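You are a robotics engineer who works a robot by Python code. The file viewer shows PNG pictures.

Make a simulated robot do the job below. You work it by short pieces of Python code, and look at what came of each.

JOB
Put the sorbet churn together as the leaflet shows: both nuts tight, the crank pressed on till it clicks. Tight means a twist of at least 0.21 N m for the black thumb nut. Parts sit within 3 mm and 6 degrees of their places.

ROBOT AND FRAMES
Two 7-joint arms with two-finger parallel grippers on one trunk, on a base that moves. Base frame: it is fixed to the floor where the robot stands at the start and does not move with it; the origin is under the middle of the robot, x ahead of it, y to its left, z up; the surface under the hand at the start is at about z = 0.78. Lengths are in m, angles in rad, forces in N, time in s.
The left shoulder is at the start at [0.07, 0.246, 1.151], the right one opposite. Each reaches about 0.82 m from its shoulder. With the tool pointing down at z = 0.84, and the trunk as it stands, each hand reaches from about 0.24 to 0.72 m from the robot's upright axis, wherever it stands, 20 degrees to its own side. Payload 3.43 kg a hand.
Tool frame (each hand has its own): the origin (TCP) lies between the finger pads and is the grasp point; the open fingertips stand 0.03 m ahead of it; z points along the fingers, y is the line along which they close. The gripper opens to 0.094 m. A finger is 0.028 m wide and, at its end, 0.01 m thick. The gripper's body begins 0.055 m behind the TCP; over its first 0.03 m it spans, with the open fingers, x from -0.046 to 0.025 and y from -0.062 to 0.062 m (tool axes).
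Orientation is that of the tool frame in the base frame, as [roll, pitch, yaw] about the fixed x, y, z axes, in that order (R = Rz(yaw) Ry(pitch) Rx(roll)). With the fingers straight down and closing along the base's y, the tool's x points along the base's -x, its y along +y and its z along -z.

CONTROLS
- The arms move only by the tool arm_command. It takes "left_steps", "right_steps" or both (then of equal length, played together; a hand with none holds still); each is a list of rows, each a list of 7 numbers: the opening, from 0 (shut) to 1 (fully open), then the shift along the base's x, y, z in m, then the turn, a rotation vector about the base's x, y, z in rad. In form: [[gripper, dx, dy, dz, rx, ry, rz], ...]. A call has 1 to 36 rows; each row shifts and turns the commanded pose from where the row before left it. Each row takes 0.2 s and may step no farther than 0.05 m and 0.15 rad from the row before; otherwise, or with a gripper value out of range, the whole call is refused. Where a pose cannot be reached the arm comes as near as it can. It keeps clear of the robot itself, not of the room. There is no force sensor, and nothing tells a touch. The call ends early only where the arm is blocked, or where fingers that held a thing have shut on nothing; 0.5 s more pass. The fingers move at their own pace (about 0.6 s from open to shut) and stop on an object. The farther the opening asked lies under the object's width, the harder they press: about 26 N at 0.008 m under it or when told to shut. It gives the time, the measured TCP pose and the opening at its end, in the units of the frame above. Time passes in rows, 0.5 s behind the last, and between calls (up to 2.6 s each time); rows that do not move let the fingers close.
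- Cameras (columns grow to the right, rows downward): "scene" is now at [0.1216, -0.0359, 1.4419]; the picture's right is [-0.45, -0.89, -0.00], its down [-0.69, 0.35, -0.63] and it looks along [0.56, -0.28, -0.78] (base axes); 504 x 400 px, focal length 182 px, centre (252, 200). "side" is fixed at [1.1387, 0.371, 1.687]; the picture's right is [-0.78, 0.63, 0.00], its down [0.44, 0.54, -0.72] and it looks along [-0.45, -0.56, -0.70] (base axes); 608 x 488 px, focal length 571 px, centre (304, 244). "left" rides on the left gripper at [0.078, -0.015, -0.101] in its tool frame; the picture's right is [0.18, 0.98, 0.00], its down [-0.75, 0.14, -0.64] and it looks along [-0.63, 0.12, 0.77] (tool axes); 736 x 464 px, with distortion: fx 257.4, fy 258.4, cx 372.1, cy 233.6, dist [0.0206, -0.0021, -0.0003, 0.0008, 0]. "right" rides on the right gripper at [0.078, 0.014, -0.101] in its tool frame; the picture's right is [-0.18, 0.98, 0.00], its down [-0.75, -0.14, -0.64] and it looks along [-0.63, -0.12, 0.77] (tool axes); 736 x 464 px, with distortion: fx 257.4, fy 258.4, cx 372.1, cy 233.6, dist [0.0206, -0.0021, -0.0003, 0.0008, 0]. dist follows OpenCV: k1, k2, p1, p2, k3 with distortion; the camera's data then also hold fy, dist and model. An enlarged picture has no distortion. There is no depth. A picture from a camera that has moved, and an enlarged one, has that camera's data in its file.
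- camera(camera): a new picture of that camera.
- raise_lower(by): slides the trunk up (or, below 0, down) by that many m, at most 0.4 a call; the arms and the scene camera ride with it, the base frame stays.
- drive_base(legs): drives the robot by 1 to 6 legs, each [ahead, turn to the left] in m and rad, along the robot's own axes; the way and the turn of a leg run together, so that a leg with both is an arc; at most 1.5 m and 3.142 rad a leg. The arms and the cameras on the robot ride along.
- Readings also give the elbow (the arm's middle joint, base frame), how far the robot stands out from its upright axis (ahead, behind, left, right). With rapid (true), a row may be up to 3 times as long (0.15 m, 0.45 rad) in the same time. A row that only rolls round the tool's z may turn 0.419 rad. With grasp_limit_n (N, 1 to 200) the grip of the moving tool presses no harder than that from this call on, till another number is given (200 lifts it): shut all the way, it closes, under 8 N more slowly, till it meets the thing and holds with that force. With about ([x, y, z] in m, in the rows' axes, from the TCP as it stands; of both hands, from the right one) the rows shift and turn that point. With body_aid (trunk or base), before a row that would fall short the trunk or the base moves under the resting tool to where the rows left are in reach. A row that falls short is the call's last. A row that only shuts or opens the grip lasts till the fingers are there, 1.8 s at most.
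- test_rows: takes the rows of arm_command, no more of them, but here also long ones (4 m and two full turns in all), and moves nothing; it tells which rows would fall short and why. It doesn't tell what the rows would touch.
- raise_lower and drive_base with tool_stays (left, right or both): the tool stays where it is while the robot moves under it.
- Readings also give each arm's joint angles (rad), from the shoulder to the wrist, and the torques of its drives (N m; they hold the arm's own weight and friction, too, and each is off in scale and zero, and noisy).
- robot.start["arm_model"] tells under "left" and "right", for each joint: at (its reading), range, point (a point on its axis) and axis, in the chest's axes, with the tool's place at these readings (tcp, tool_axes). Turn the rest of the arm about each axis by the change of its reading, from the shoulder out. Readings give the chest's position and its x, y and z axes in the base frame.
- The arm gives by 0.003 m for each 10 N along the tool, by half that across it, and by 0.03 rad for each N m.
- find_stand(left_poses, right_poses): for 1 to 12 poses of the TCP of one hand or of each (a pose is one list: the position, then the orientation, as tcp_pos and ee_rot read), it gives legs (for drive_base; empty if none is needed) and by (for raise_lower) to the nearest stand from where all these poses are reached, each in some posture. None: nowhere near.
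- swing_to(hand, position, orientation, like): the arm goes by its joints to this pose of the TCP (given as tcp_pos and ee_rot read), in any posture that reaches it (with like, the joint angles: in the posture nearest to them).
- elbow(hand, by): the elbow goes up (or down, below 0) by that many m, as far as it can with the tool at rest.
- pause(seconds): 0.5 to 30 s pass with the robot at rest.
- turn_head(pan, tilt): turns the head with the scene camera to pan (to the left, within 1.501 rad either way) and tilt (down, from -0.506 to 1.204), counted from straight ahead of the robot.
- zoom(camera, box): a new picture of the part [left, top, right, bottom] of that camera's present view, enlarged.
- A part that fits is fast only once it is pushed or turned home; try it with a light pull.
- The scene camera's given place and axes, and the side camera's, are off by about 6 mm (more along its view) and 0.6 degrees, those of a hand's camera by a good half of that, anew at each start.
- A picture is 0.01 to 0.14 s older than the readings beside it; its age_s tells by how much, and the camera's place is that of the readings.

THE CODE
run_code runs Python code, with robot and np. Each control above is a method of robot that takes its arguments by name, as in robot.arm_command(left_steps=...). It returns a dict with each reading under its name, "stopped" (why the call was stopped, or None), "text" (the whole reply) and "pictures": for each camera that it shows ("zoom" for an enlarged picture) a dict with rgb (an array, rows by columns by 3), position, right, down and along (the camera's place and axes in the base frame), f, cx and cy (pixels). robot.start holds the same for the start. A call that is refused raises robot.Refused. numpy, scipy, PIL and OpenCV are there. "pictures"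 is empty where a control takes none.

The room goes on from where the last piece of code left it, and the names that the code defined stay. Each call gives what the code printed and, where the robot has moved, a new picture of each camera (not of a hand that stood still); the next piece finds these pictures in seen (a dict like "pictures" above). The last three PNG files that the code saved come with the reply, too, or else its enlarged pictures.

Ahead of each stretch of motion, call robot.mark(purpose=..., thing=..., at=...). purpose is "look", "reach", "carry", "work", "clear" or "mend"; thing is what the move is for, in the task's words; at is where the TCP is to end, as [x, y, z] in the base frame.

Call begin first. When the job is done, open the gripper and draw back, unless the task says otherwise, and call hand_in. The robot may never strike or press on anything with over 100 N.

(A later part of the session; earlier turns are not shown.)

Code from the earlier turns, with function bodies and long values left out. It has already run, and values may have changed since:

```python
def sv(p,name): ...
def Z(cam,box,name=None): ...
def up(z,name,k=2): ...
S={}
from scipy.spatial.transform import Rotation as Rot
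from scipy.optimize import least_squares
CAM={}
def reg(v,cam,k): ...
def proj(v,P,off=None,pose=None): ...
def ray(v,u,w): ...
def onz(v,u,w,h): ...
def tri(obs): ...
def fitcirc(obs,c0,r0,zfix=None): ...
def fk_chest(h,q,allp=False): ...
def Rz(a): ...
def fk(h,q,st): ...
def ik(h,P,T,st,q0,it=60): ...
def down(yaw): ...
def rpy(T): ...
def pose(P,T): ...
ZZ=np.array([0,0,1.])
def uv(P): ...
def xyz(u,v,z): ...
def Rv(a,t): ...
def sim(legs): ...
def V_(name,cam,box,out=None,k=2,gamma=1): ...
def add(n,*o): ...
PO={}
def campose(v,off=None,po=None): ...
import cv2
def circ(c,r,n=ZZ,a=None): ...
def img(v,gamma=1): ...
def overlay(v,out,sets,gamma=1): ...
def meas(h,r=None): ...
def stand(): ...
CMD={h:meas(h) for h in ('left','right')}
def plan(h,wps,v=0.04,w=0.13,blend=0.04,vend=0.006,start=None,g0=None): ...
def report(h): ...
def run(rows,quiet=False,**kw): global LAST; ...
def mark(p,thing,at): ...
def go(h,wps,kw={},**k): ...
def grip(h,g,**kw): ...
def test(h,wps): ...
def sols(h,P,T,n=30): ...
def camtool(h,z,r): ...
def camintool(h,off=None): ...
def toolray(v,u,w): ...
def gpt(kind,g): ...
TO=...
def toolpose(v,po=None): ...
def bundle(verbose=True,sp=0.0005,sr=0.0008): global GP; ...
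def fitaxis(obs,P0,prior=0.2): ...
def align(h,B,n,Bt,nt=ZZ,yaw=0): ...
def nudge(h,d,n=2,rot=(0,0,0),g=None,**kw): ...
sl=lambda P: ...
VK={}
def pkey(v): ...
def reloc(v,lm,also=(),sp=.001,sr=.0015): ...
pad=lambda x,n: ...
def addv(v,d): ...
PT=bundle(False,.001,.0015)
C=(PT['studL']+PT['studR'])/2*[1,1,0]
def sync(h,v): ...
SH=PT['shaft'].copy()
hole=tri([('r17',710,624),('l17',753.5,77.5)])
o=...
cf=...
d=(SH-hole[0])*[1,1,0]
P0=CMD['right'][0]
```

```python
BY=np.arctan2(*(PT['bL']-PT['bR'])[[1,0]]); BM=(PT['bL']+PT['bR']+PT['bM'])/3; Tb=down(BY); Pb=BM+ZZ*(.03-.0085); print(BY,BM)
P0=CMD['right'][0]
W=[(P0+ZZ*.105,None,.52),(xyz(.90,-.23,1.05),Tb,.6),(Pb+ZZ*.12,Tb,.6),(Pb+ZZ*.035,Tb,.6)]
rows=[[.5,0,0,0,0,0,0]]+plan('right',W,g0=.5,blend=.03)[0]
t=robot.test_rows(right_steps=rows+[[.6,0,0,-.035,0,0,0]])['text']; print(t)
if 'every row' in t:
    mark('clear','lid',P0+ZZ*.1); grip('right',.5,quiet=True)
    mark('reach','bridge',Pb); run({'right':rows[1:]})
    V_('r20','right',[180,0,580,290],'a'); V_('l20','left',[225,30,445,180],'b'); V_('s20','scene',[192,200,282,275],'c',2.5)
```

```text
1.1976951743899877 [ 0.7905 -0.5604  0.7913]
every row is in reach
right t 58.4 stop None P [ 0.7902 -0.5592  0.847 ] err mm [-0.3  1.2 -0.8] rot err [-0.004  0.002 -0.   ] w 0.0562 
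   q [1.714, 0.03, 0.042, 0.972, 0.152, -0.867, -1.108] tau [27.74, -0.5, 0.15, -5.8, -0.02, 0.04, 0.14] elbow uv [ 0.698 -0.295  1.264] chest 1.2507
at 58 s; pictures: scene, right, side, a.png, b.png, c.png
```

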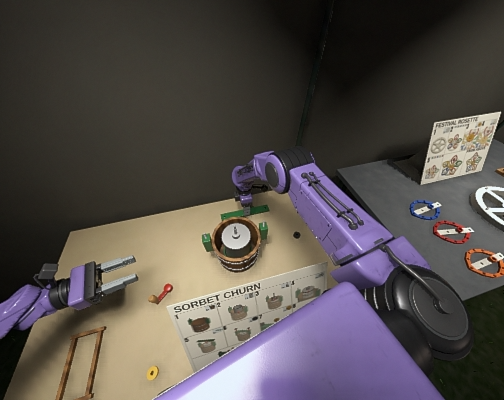

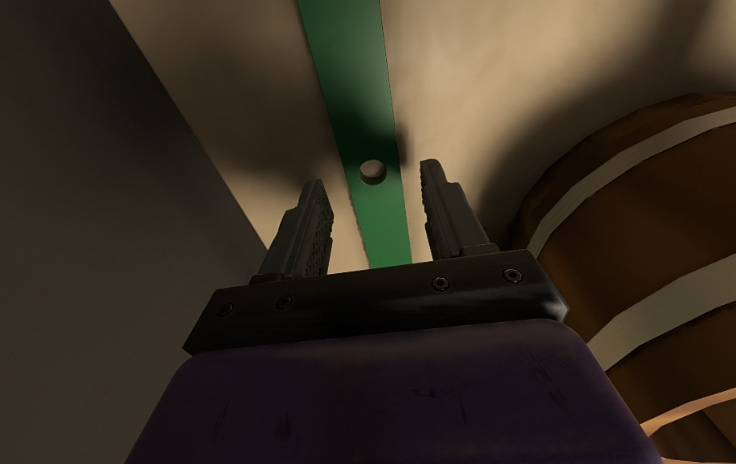

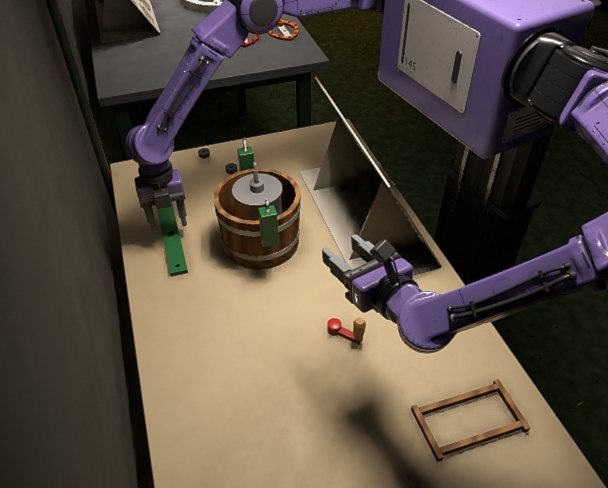

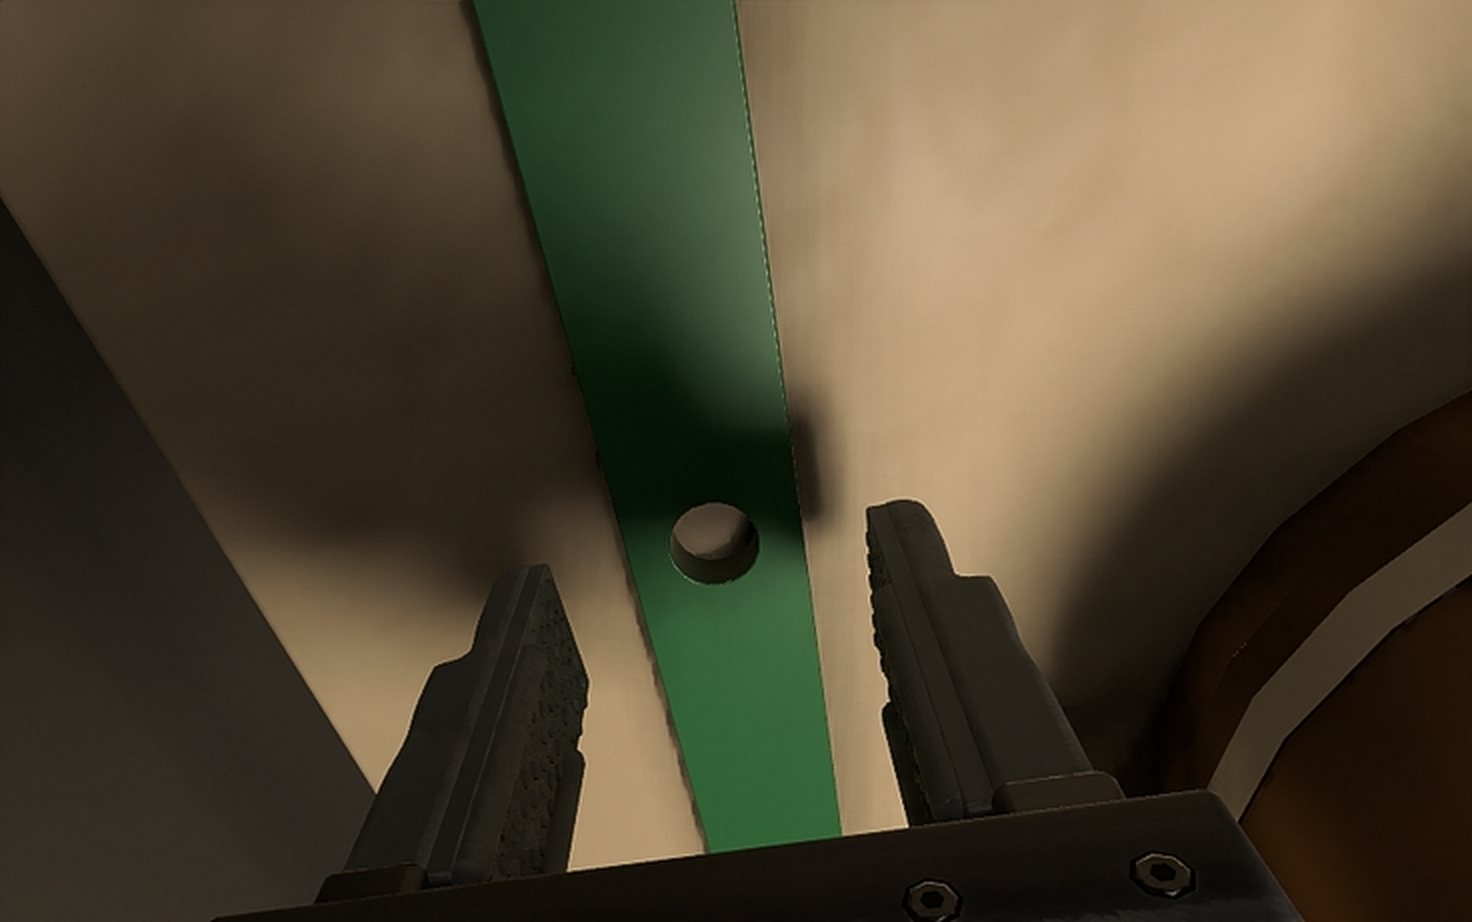

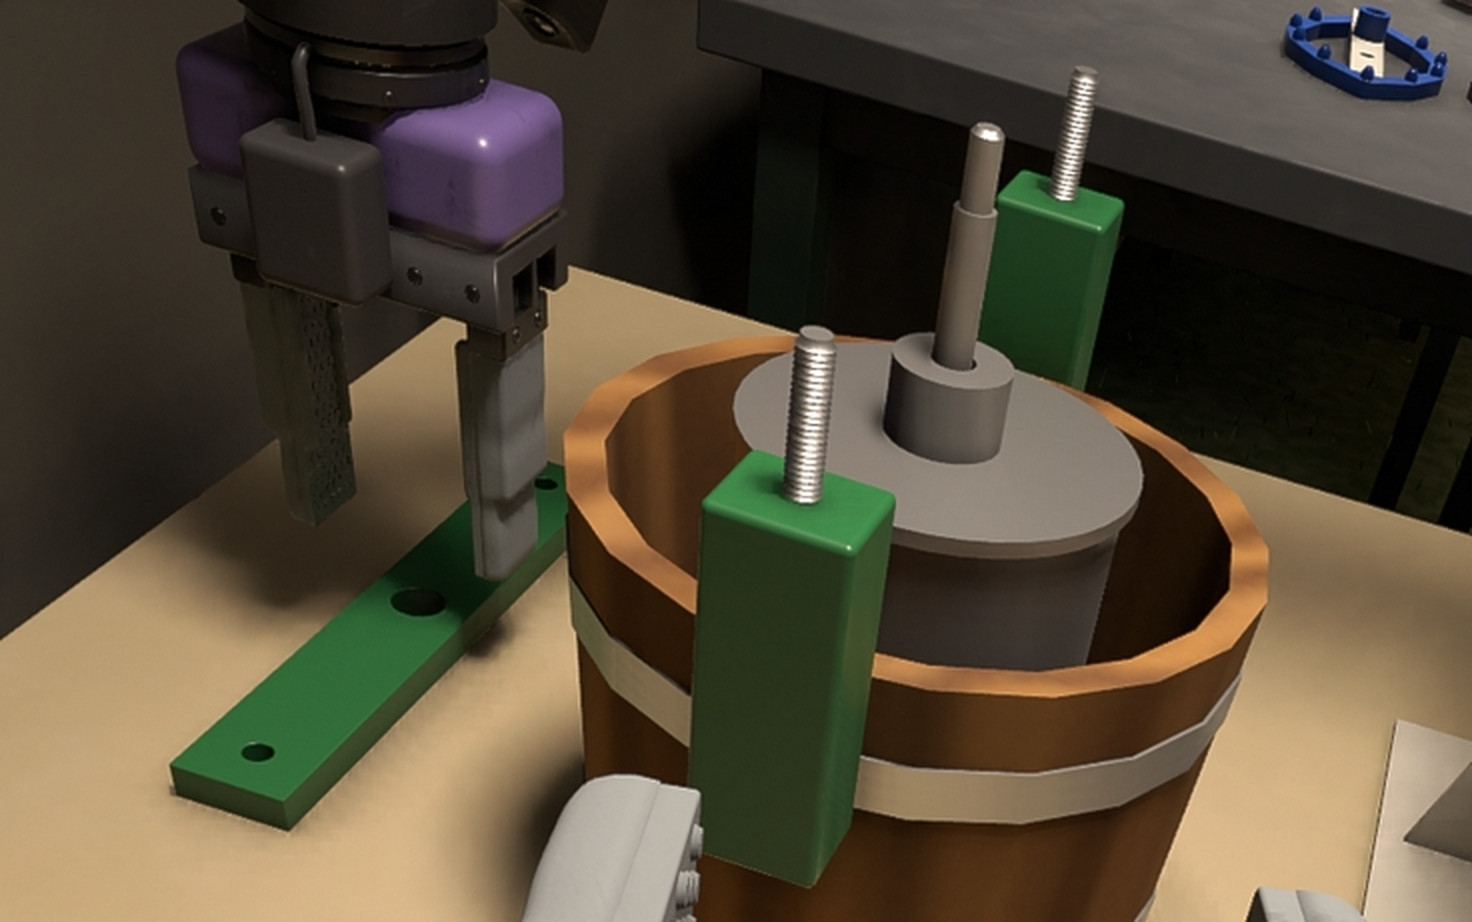

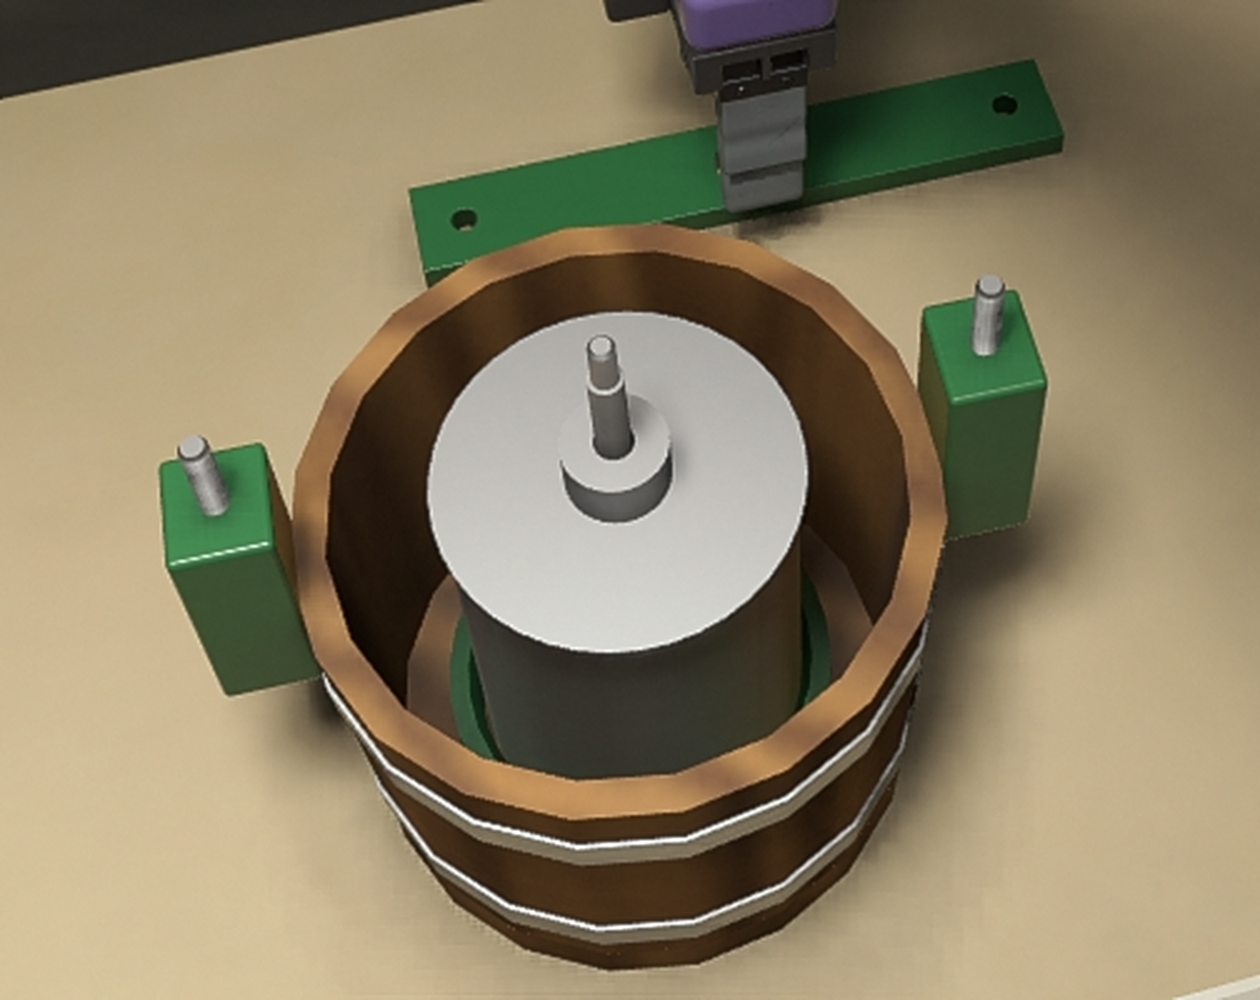

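```python
VK['l20']=('left',98.,'l20'); VK['s20']=('scene',98.,'s20')
addv('r20',{'bM':(714.5,543)})
addv('l20',{'studL':(816.5,333),'studR':(1085,70),'bM':(418.5,601),'bL':(257.5,752),'bc2':(170,766),'shaft2':(988,127)})
addv('s20',{'studL':(193,447),'studR':(990,285),'bR':(1004.5,105),'bL':(463.5,218.5),'shaft2':(600.5,346)})
TO+=[('l20','r20',('s',-1,-2),220,216),('l20','r20',('s',-1,1),415,276),('l20','r20',('s',-1,2),472,293)]
PT=bundle(False,.001,.0015)
for n in ['studL','studR','studLb','shaft2','bL','bM','bR']: print(n,PT[n])
BM=(PT['bL']+PT['bR']+PT['bM'])/3; Pb=BM+ZZ*(.03-.0085)
C=(PT['studL']+PT['studR'])/2*[1,1,0]; SY=np.arctan2(*(PT['studL']-PT['studR'])[[1,0]])-np.pi/2
print('hole dia',np.linalg.norm(onz('l20',241,752,.7913)-onz('l20',274,752,.7913)),'stud',np.linalg.norm(onz('l20',795,343,.99)-onz('l20',836,346,.99)),np.linalg.norm(PT['bL']-PT['bR']),np.linalg.norm(PT['studL']-PT['studR']))
CMD['right']=sync('right','r20')
go('right',[(Pb,Tb,.6)],v=.015,vend=.003)
grip('right',0)
V_('r21','right',[180,0,580,290],'a',gamma=.7); V_('l21','left',[235,90,335,175],'b',gamma=.7)
```

```text
cost 48.08916663990986 261 GP [ 0.024   0.0216  0.0393 -0.0634  0.0139  0.0007  0.0298]
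studL [ 0.6797 -0.3225  0.9911]
studR [ 0.5995 -0.514   0.991 ]
studLb [ 0.6799 -0.3224  0.9614]
shaft2 [ 0.6388 -0.4182  1.001 ]
bL [ 0.8284 -0.4637  0.7913]
bM [ 0.7903 -0.5605  0.7912]
bR [ 0.7525 -0.6572  0.7913]
hole dia 0.009555554515910709 stud 0.007632592447876424 0.20785095156244363 0.207613647115021
sync right [-0.9 -0.5 -0.8] [-0.0026  0.003   0.0004]
right t 59.8 stop None P [ 0.7896 -0.5591  0.8119] err mm [-0.8  1.4 -0.9] rot err [ 0.003 -0.001 -0.002] w 0.0562 
   q [1.595, 0.031, 0.052, 0.855, 0.15, -0.862, -1.117] tau [28.1, 0.81, 0.33, -5.34, 0.07, 0.12, 0.07] elbow uv [ 0.697 -0.297  1.23 ] chest 1.2507
right t 60.7 stop None P [ 0.7899 -0.5602  0.8116] err mm [-0.5  0.3 -1.2] rot err [ 0.003 -0.002 -0.002] w 0.0379 
   q [1.595, 0.033, 0.052, 0.857, 0.15, -0.86, -1.117] tau [28.45, 0.06, 0.04, -5.32, -0.12, 0.24, 0.04] elbow uv [ 0.697 -0.297  1.23 ] chest 1.2507
at 61 s; pictures: scene, right, side, a.png, b.png
```

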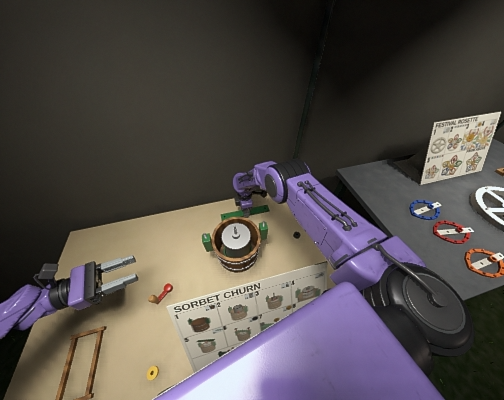

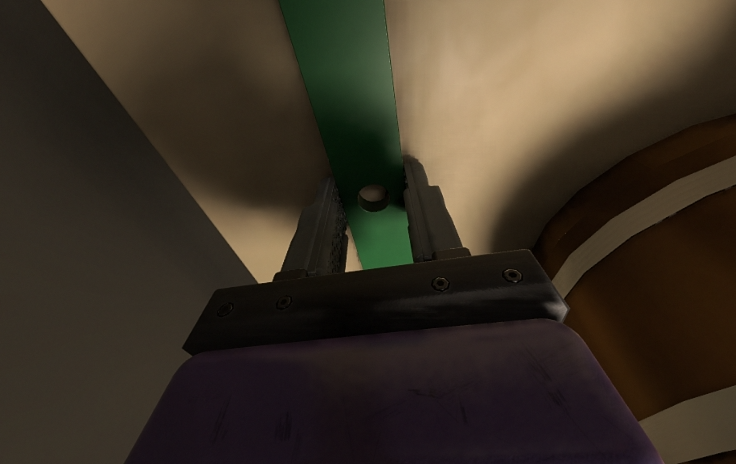

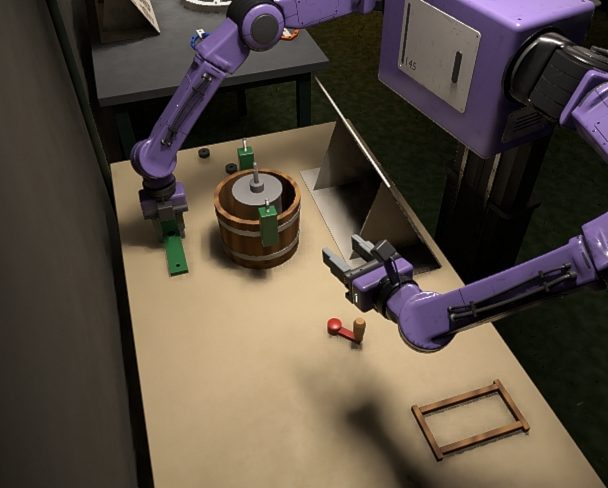

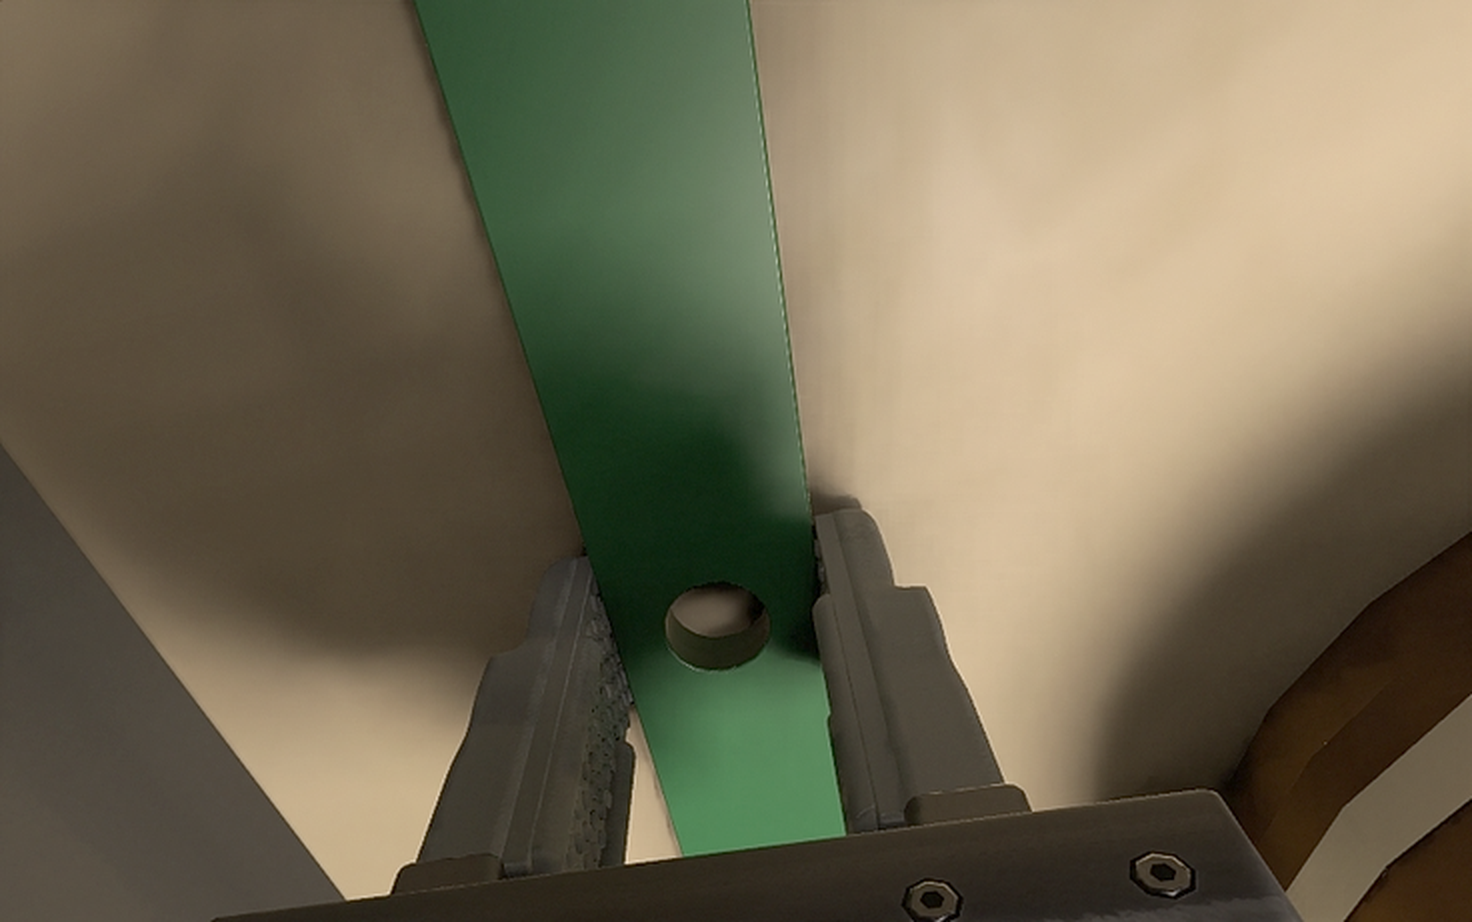

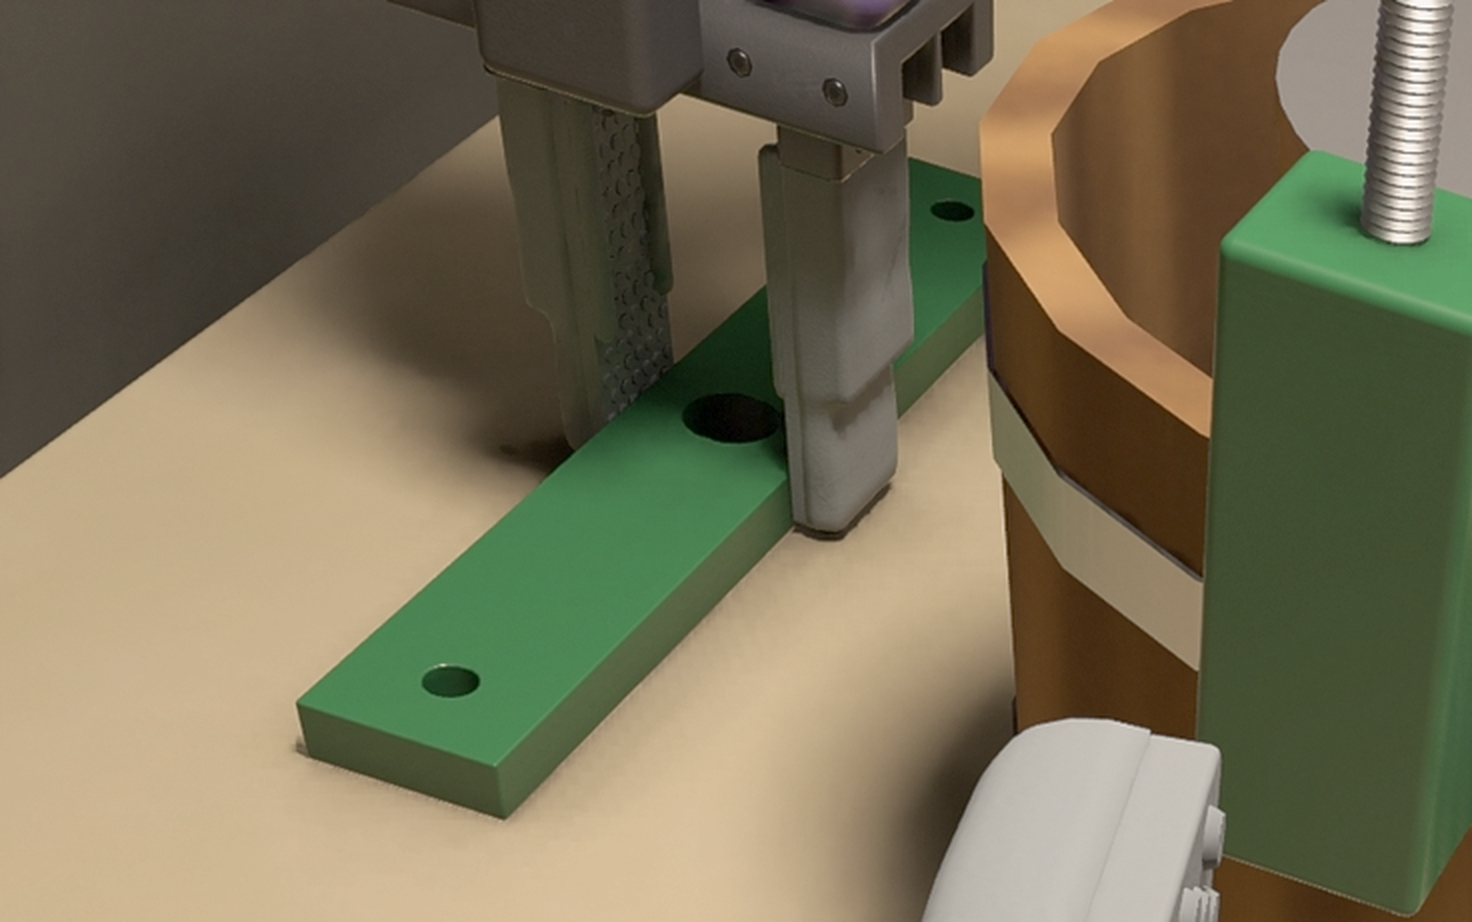

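```python
def gray(v): return cv2.cvtColor(img(v,.6),cv2.COLOR_RGB2GRAY).astype(np.float32)
def edge(g): 
    g=cv2.GaussianBlur(g,(0,0),1.5); return np.sqrt(np.hypot(cv2.Sobel(g,cv2.CV_32F,1,0),cv2.Sobel(g,cv2.CV_32F,0,1))+4)
REF={'scene':('s20',[onz('s20',u,w,.9205) for u,w in [(572,821),(297,480),(946,530),(570,227),(820,752),(372,722),(660,226),(870,318),(335,385),(690,815),(470,795)]]+[onz('s20',229,694,.885),onz('s20',1028,522,.885)]),
 'left':('l20',[onz('l20',u,w,.9205) for u,w in [(566,432),(1269,550),(1045,697),(1238,492),(606,430),(1230,540),(1230,640),(612,378)]]+[onz('l20',812,886,.885),onz('l20',1398,721,.782),onz('l20',705,505,.961),onz('l20',850,550,.961),onz('l20',893,497,.961)])}
def auto(v,R=26,Sx=22,verbose=True):
    rv,L=REF[CAM[v][0]]; k=(CAM[v][0],97.,v); VK[v]=k; PO.pop(k,None)
    a=edge(gray(v)); g0=gray(rv); good=[]
    for P in L:
        p0=proj(rv,P); p1=proj(v,P)
        if not(R+Sx<p1[0]<a.shape[1]-R-Sx and R+Sx<p1[1]<a.shape[0]-R-Sx): continue
        sc=S[rv]['f']*CAM[rv][1]/(S[v]['f']*CAM[v][1]); M=np.array([[sc,0,p0[0]-.5-sc*(R+8)],[0,sc,p0[1]-.5-sc*(R+8)]])
        t=edge(cv2.warpAffine(g0,M,(2*R+17,2*R+17),flags=cv2.WARP_INVERSE_MAP|cv2.INTER_CUBIC))[8:-8,8:-8]
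        x,y=int(p1[0]),int(p1[1]); m=cv2.matchTemplate(a[y-R-Sx:y+R+Sx+1,x-R-Sx:x+R+Sx+1],t,cv2.TM_CCOEFF_NORMED)
        j,i=np.unravel_index(m.argmax(),m.shape)
        if m.max()<.75 or min(i,j)==0 or i>=m.shape[1]-1 or j>=m.shape[0]-1: continue
        sub=lambda l,c,r:0.5*(l-r)/(l-2*c+r)
        good.append((P,[x-Sx+i+sub(*m[j,i-1:i+2])+.5,y-Sx+j+sub(*m[j-1:j+2,i])+.5]))
    P=np.array([g[0] for g in good]); uvs=np.array([g[1] for g in good])
    x0=PO[pkey(rv)] if np.allclose(S[v]['position'],S[rv]['position'],atol=1e-4) else np.zeros(6)
    s=least_squares(lambda x:np.r_[((proj(v,P,pose=campose(v,None,{k:x}))-uvs)/.7).ravel(),(x-x0)/([.001]*3+[.0012]*3)],x0,x_scale=.001,loss='soft_l1')
    PO[k]=s.x
    if verbose: print('auto',v,len(good),s.x,'rms',np.sqrt(np.mean(s.fun[:-6]**2)).round(2))
Tb2=down(SY+np.pi/2)
mark('carry','bridge',C+ZZ*.993)
go('right',[(Pb+ZZ*.12,Tb,0),(xyz(.89,-.22,1.065),Tb2,0),(C+ZZ*1.07,Tb2,0),(C+ZZ*1.033,Tb2,0)],blend=.03,vend=.003)
V_('r22','right',[180,0,580,290],'a',gamma=.7); V_('l22','left',[290,15,470,135],'b',gamma=.8); V_('s22','scene',[192,200,282,275],'c',2.5,gamma=.8)
auto('l22');auto('s22')
```

```text
right t 64.3 stop None P [ 0.6396 -0.4167  1.0342] err mm [-0.   1.6  1.2] rot err [-0.     0.002  0.005] w 0.0379 
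   q [2.637, -0.19, 0.241, 2.019, 0.257, -0.686, -0.935] tau [18.99, 4.82, -0.6, -5.62, -0.1, 0.13, 0.08] elbow uv [ 0.557 -0.25   1.484] chest 1.2505
auto l22 5 [ 0.0002  0.0005 -0.0002 -0.0007 -0.0014  0.0011] rms 0.29
auto s22 8 [-0.0002  0.0001 -0.0001  0.0001  0.0002 -0.0002] rms 1.43
at 64 s; pictures: scene, right, side, a.png, b.png, c.png
```

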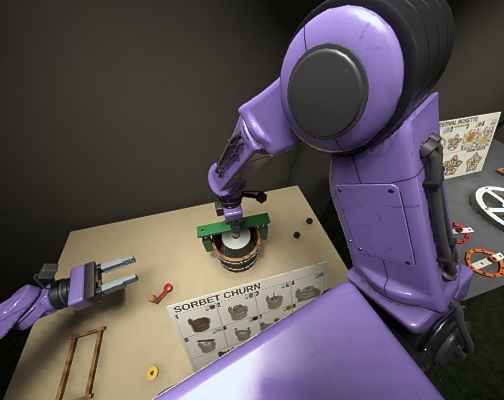

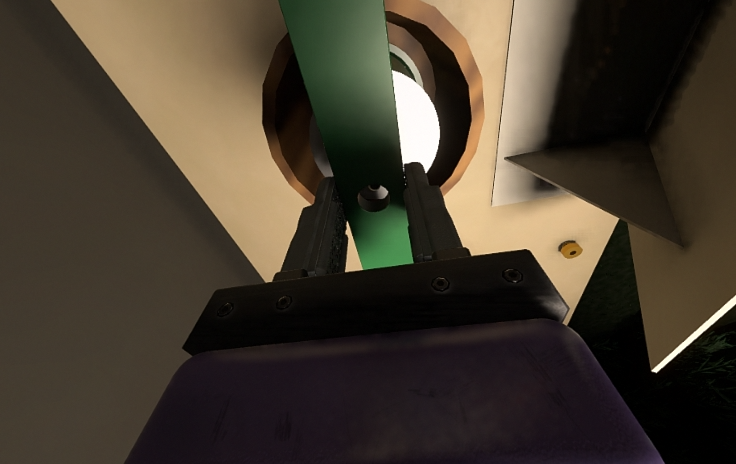

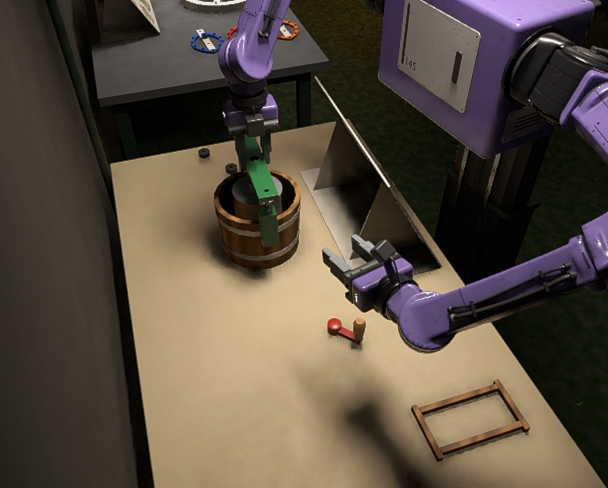

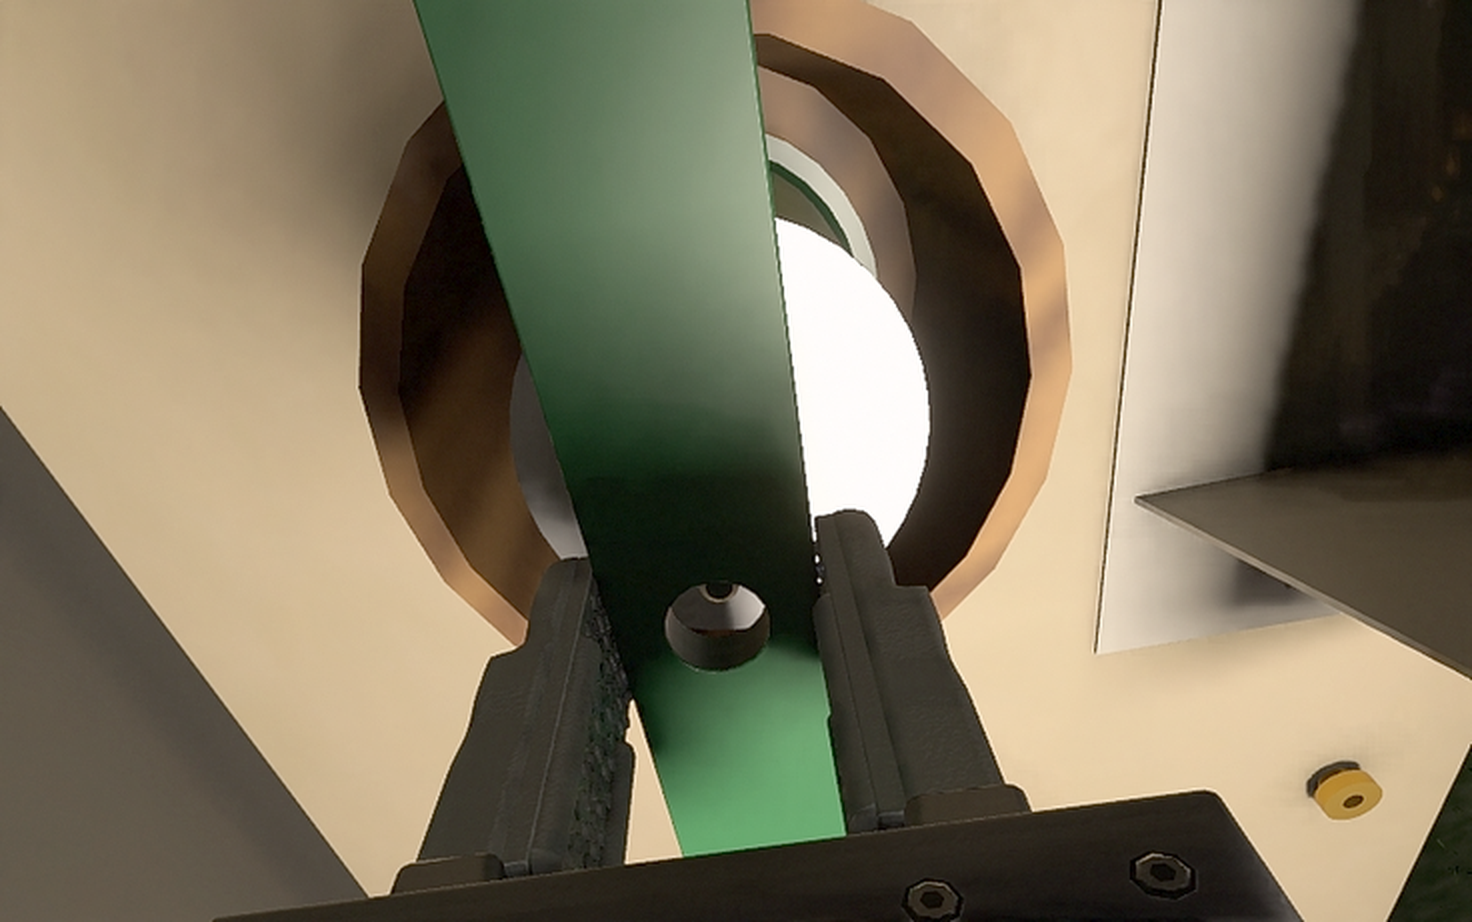

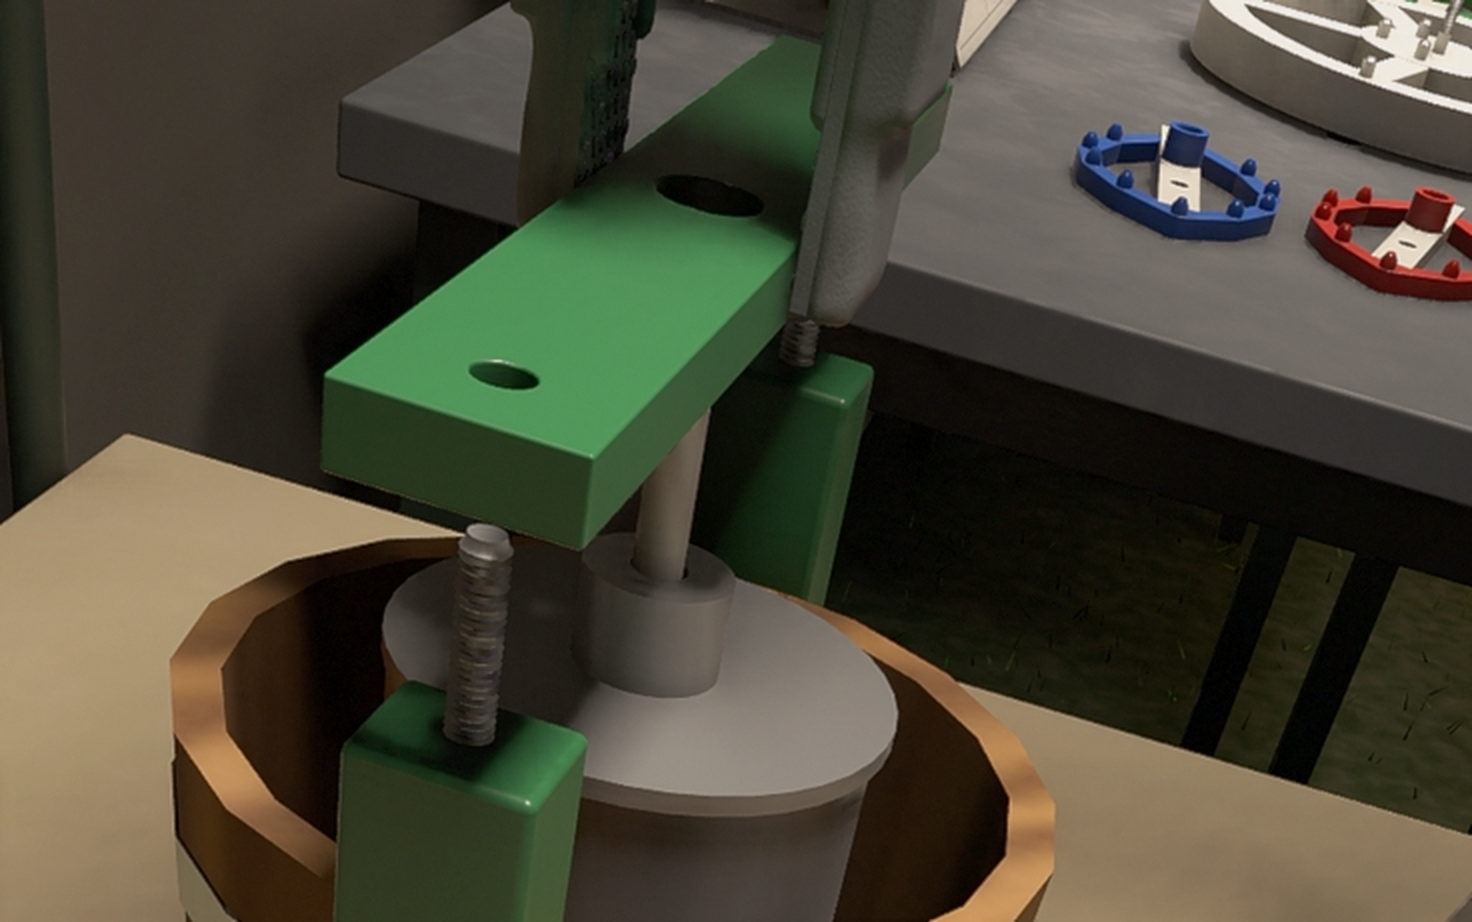

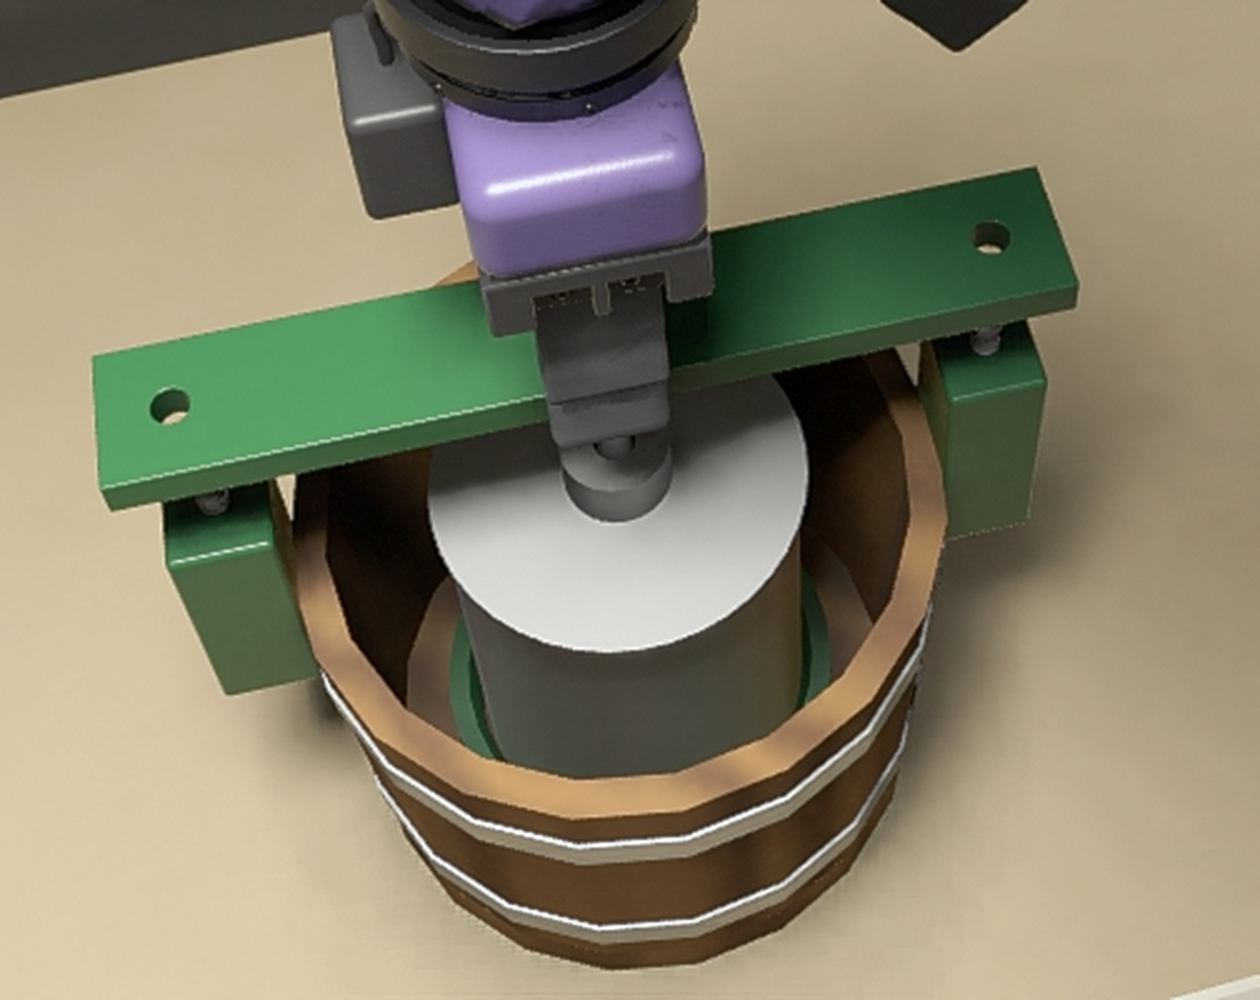

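```python
def fitrigid(model,obs,P0,R0,rp=.05):
    def res(x):
        R=Rot.from_rotvec(x[3:]).as_matrix()@R0; r=[]
        for n,v,u,w in obs: r+=list(proj(v,x[:3]+R@np.array(model[n]))-[u,w])
        return np.r_[r,x[3:]/rp]
    s=least_squares(res,np.r_[P0,0,0,0],x_scale=.001); return s.x[:3],s.x[3:],s.fun[:-3].round(1)
BMOD={'L':[0,.1039,0],'R':[0,-.1039,0],'M':[0,0,0],'c1':[.0187,-.1213,0],'c2':[.0187,.1213,0],'c3':[-.0187,.1213,0],'c4':[-.0187,-.1213,0]}
print(Rz(BY-np.pi/2).T@(PT['bc1']-BM),Rz(BY-np.pi/2).T@(PT['bc2']-BM),proj('l22',PT['studL']))
o=[('L','l22',504,375),('M','l22',710.5,196),('c2','l22',324,376),('c3','l22',594,457),('c1','l22',781,35),('c4','l22',952,86),('L','s22',170,406.5),('R','s22',991,238),('c1','s22',1035,167),('c2','s22',92,357),('c3','s22',102,488),('c4','s22',1078,283)]
Bp,Br,er=fitrigid(BMOD,o,C+ZZ*1.01,Rz(SY)); print(Bp,Br,er,C)
```

```text
[ 0.0186 -0.1217 -0.0003] [ 0.0186  0.1216 -0.0005] [487.4139 533.261 ]
[ 0.64   -0.417   1.0125] [-0.0032  0.0054  0.0037] [-0.6  1.3 -1.8  1.   2.  -1.3 -1.1 -1.1  0.2 -0.2 -0.5 -1.7  0.3  0.4 -0.4  0.3 -0.4  0.3  1.8 -0.1 -0.4  1.3 -0.7  1.8] [ 0.6396 -0.4183  0.    ]
at 64 s; pictures: none, as the robot has not moved
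```

```python
P0,T0=CMD['right']; R=Rot.from_rotvec(-Br).as_matrix(); P1=C+ZZ*Bp[2]+R@(P0-Bp); T1=R@T0
go('right',[(P1-ZZ*.005,T1,0),(P1-ZZ*.017,T1,0)],v=.004,vend=.003,blend=.002)
V_('l23','left',[290,15,470,135],'b',gamma=.8); V_('s23','scene',[192,200,282,275],'c',2.5,gamma=.8)
```

```text
right t 65.8 stop None P [ 0.6398 -0.4197  1.0157] err mm [ 0.6 -0.1 -0.3] rot err [0.002 0.    0.   ] w 0.0379 
   q [2.588, -0.19, 0.229, 2.019, 0.241, -0.625, -0.956] tau [19.28, 5.81, -0.42, -5.43, -0.05, 0.1, 0.12] elbow uv [ 0.566 -0.251  1.477] chest 1.2505
at 66 s; pictures: scene, right, side, b.png, c.png
```

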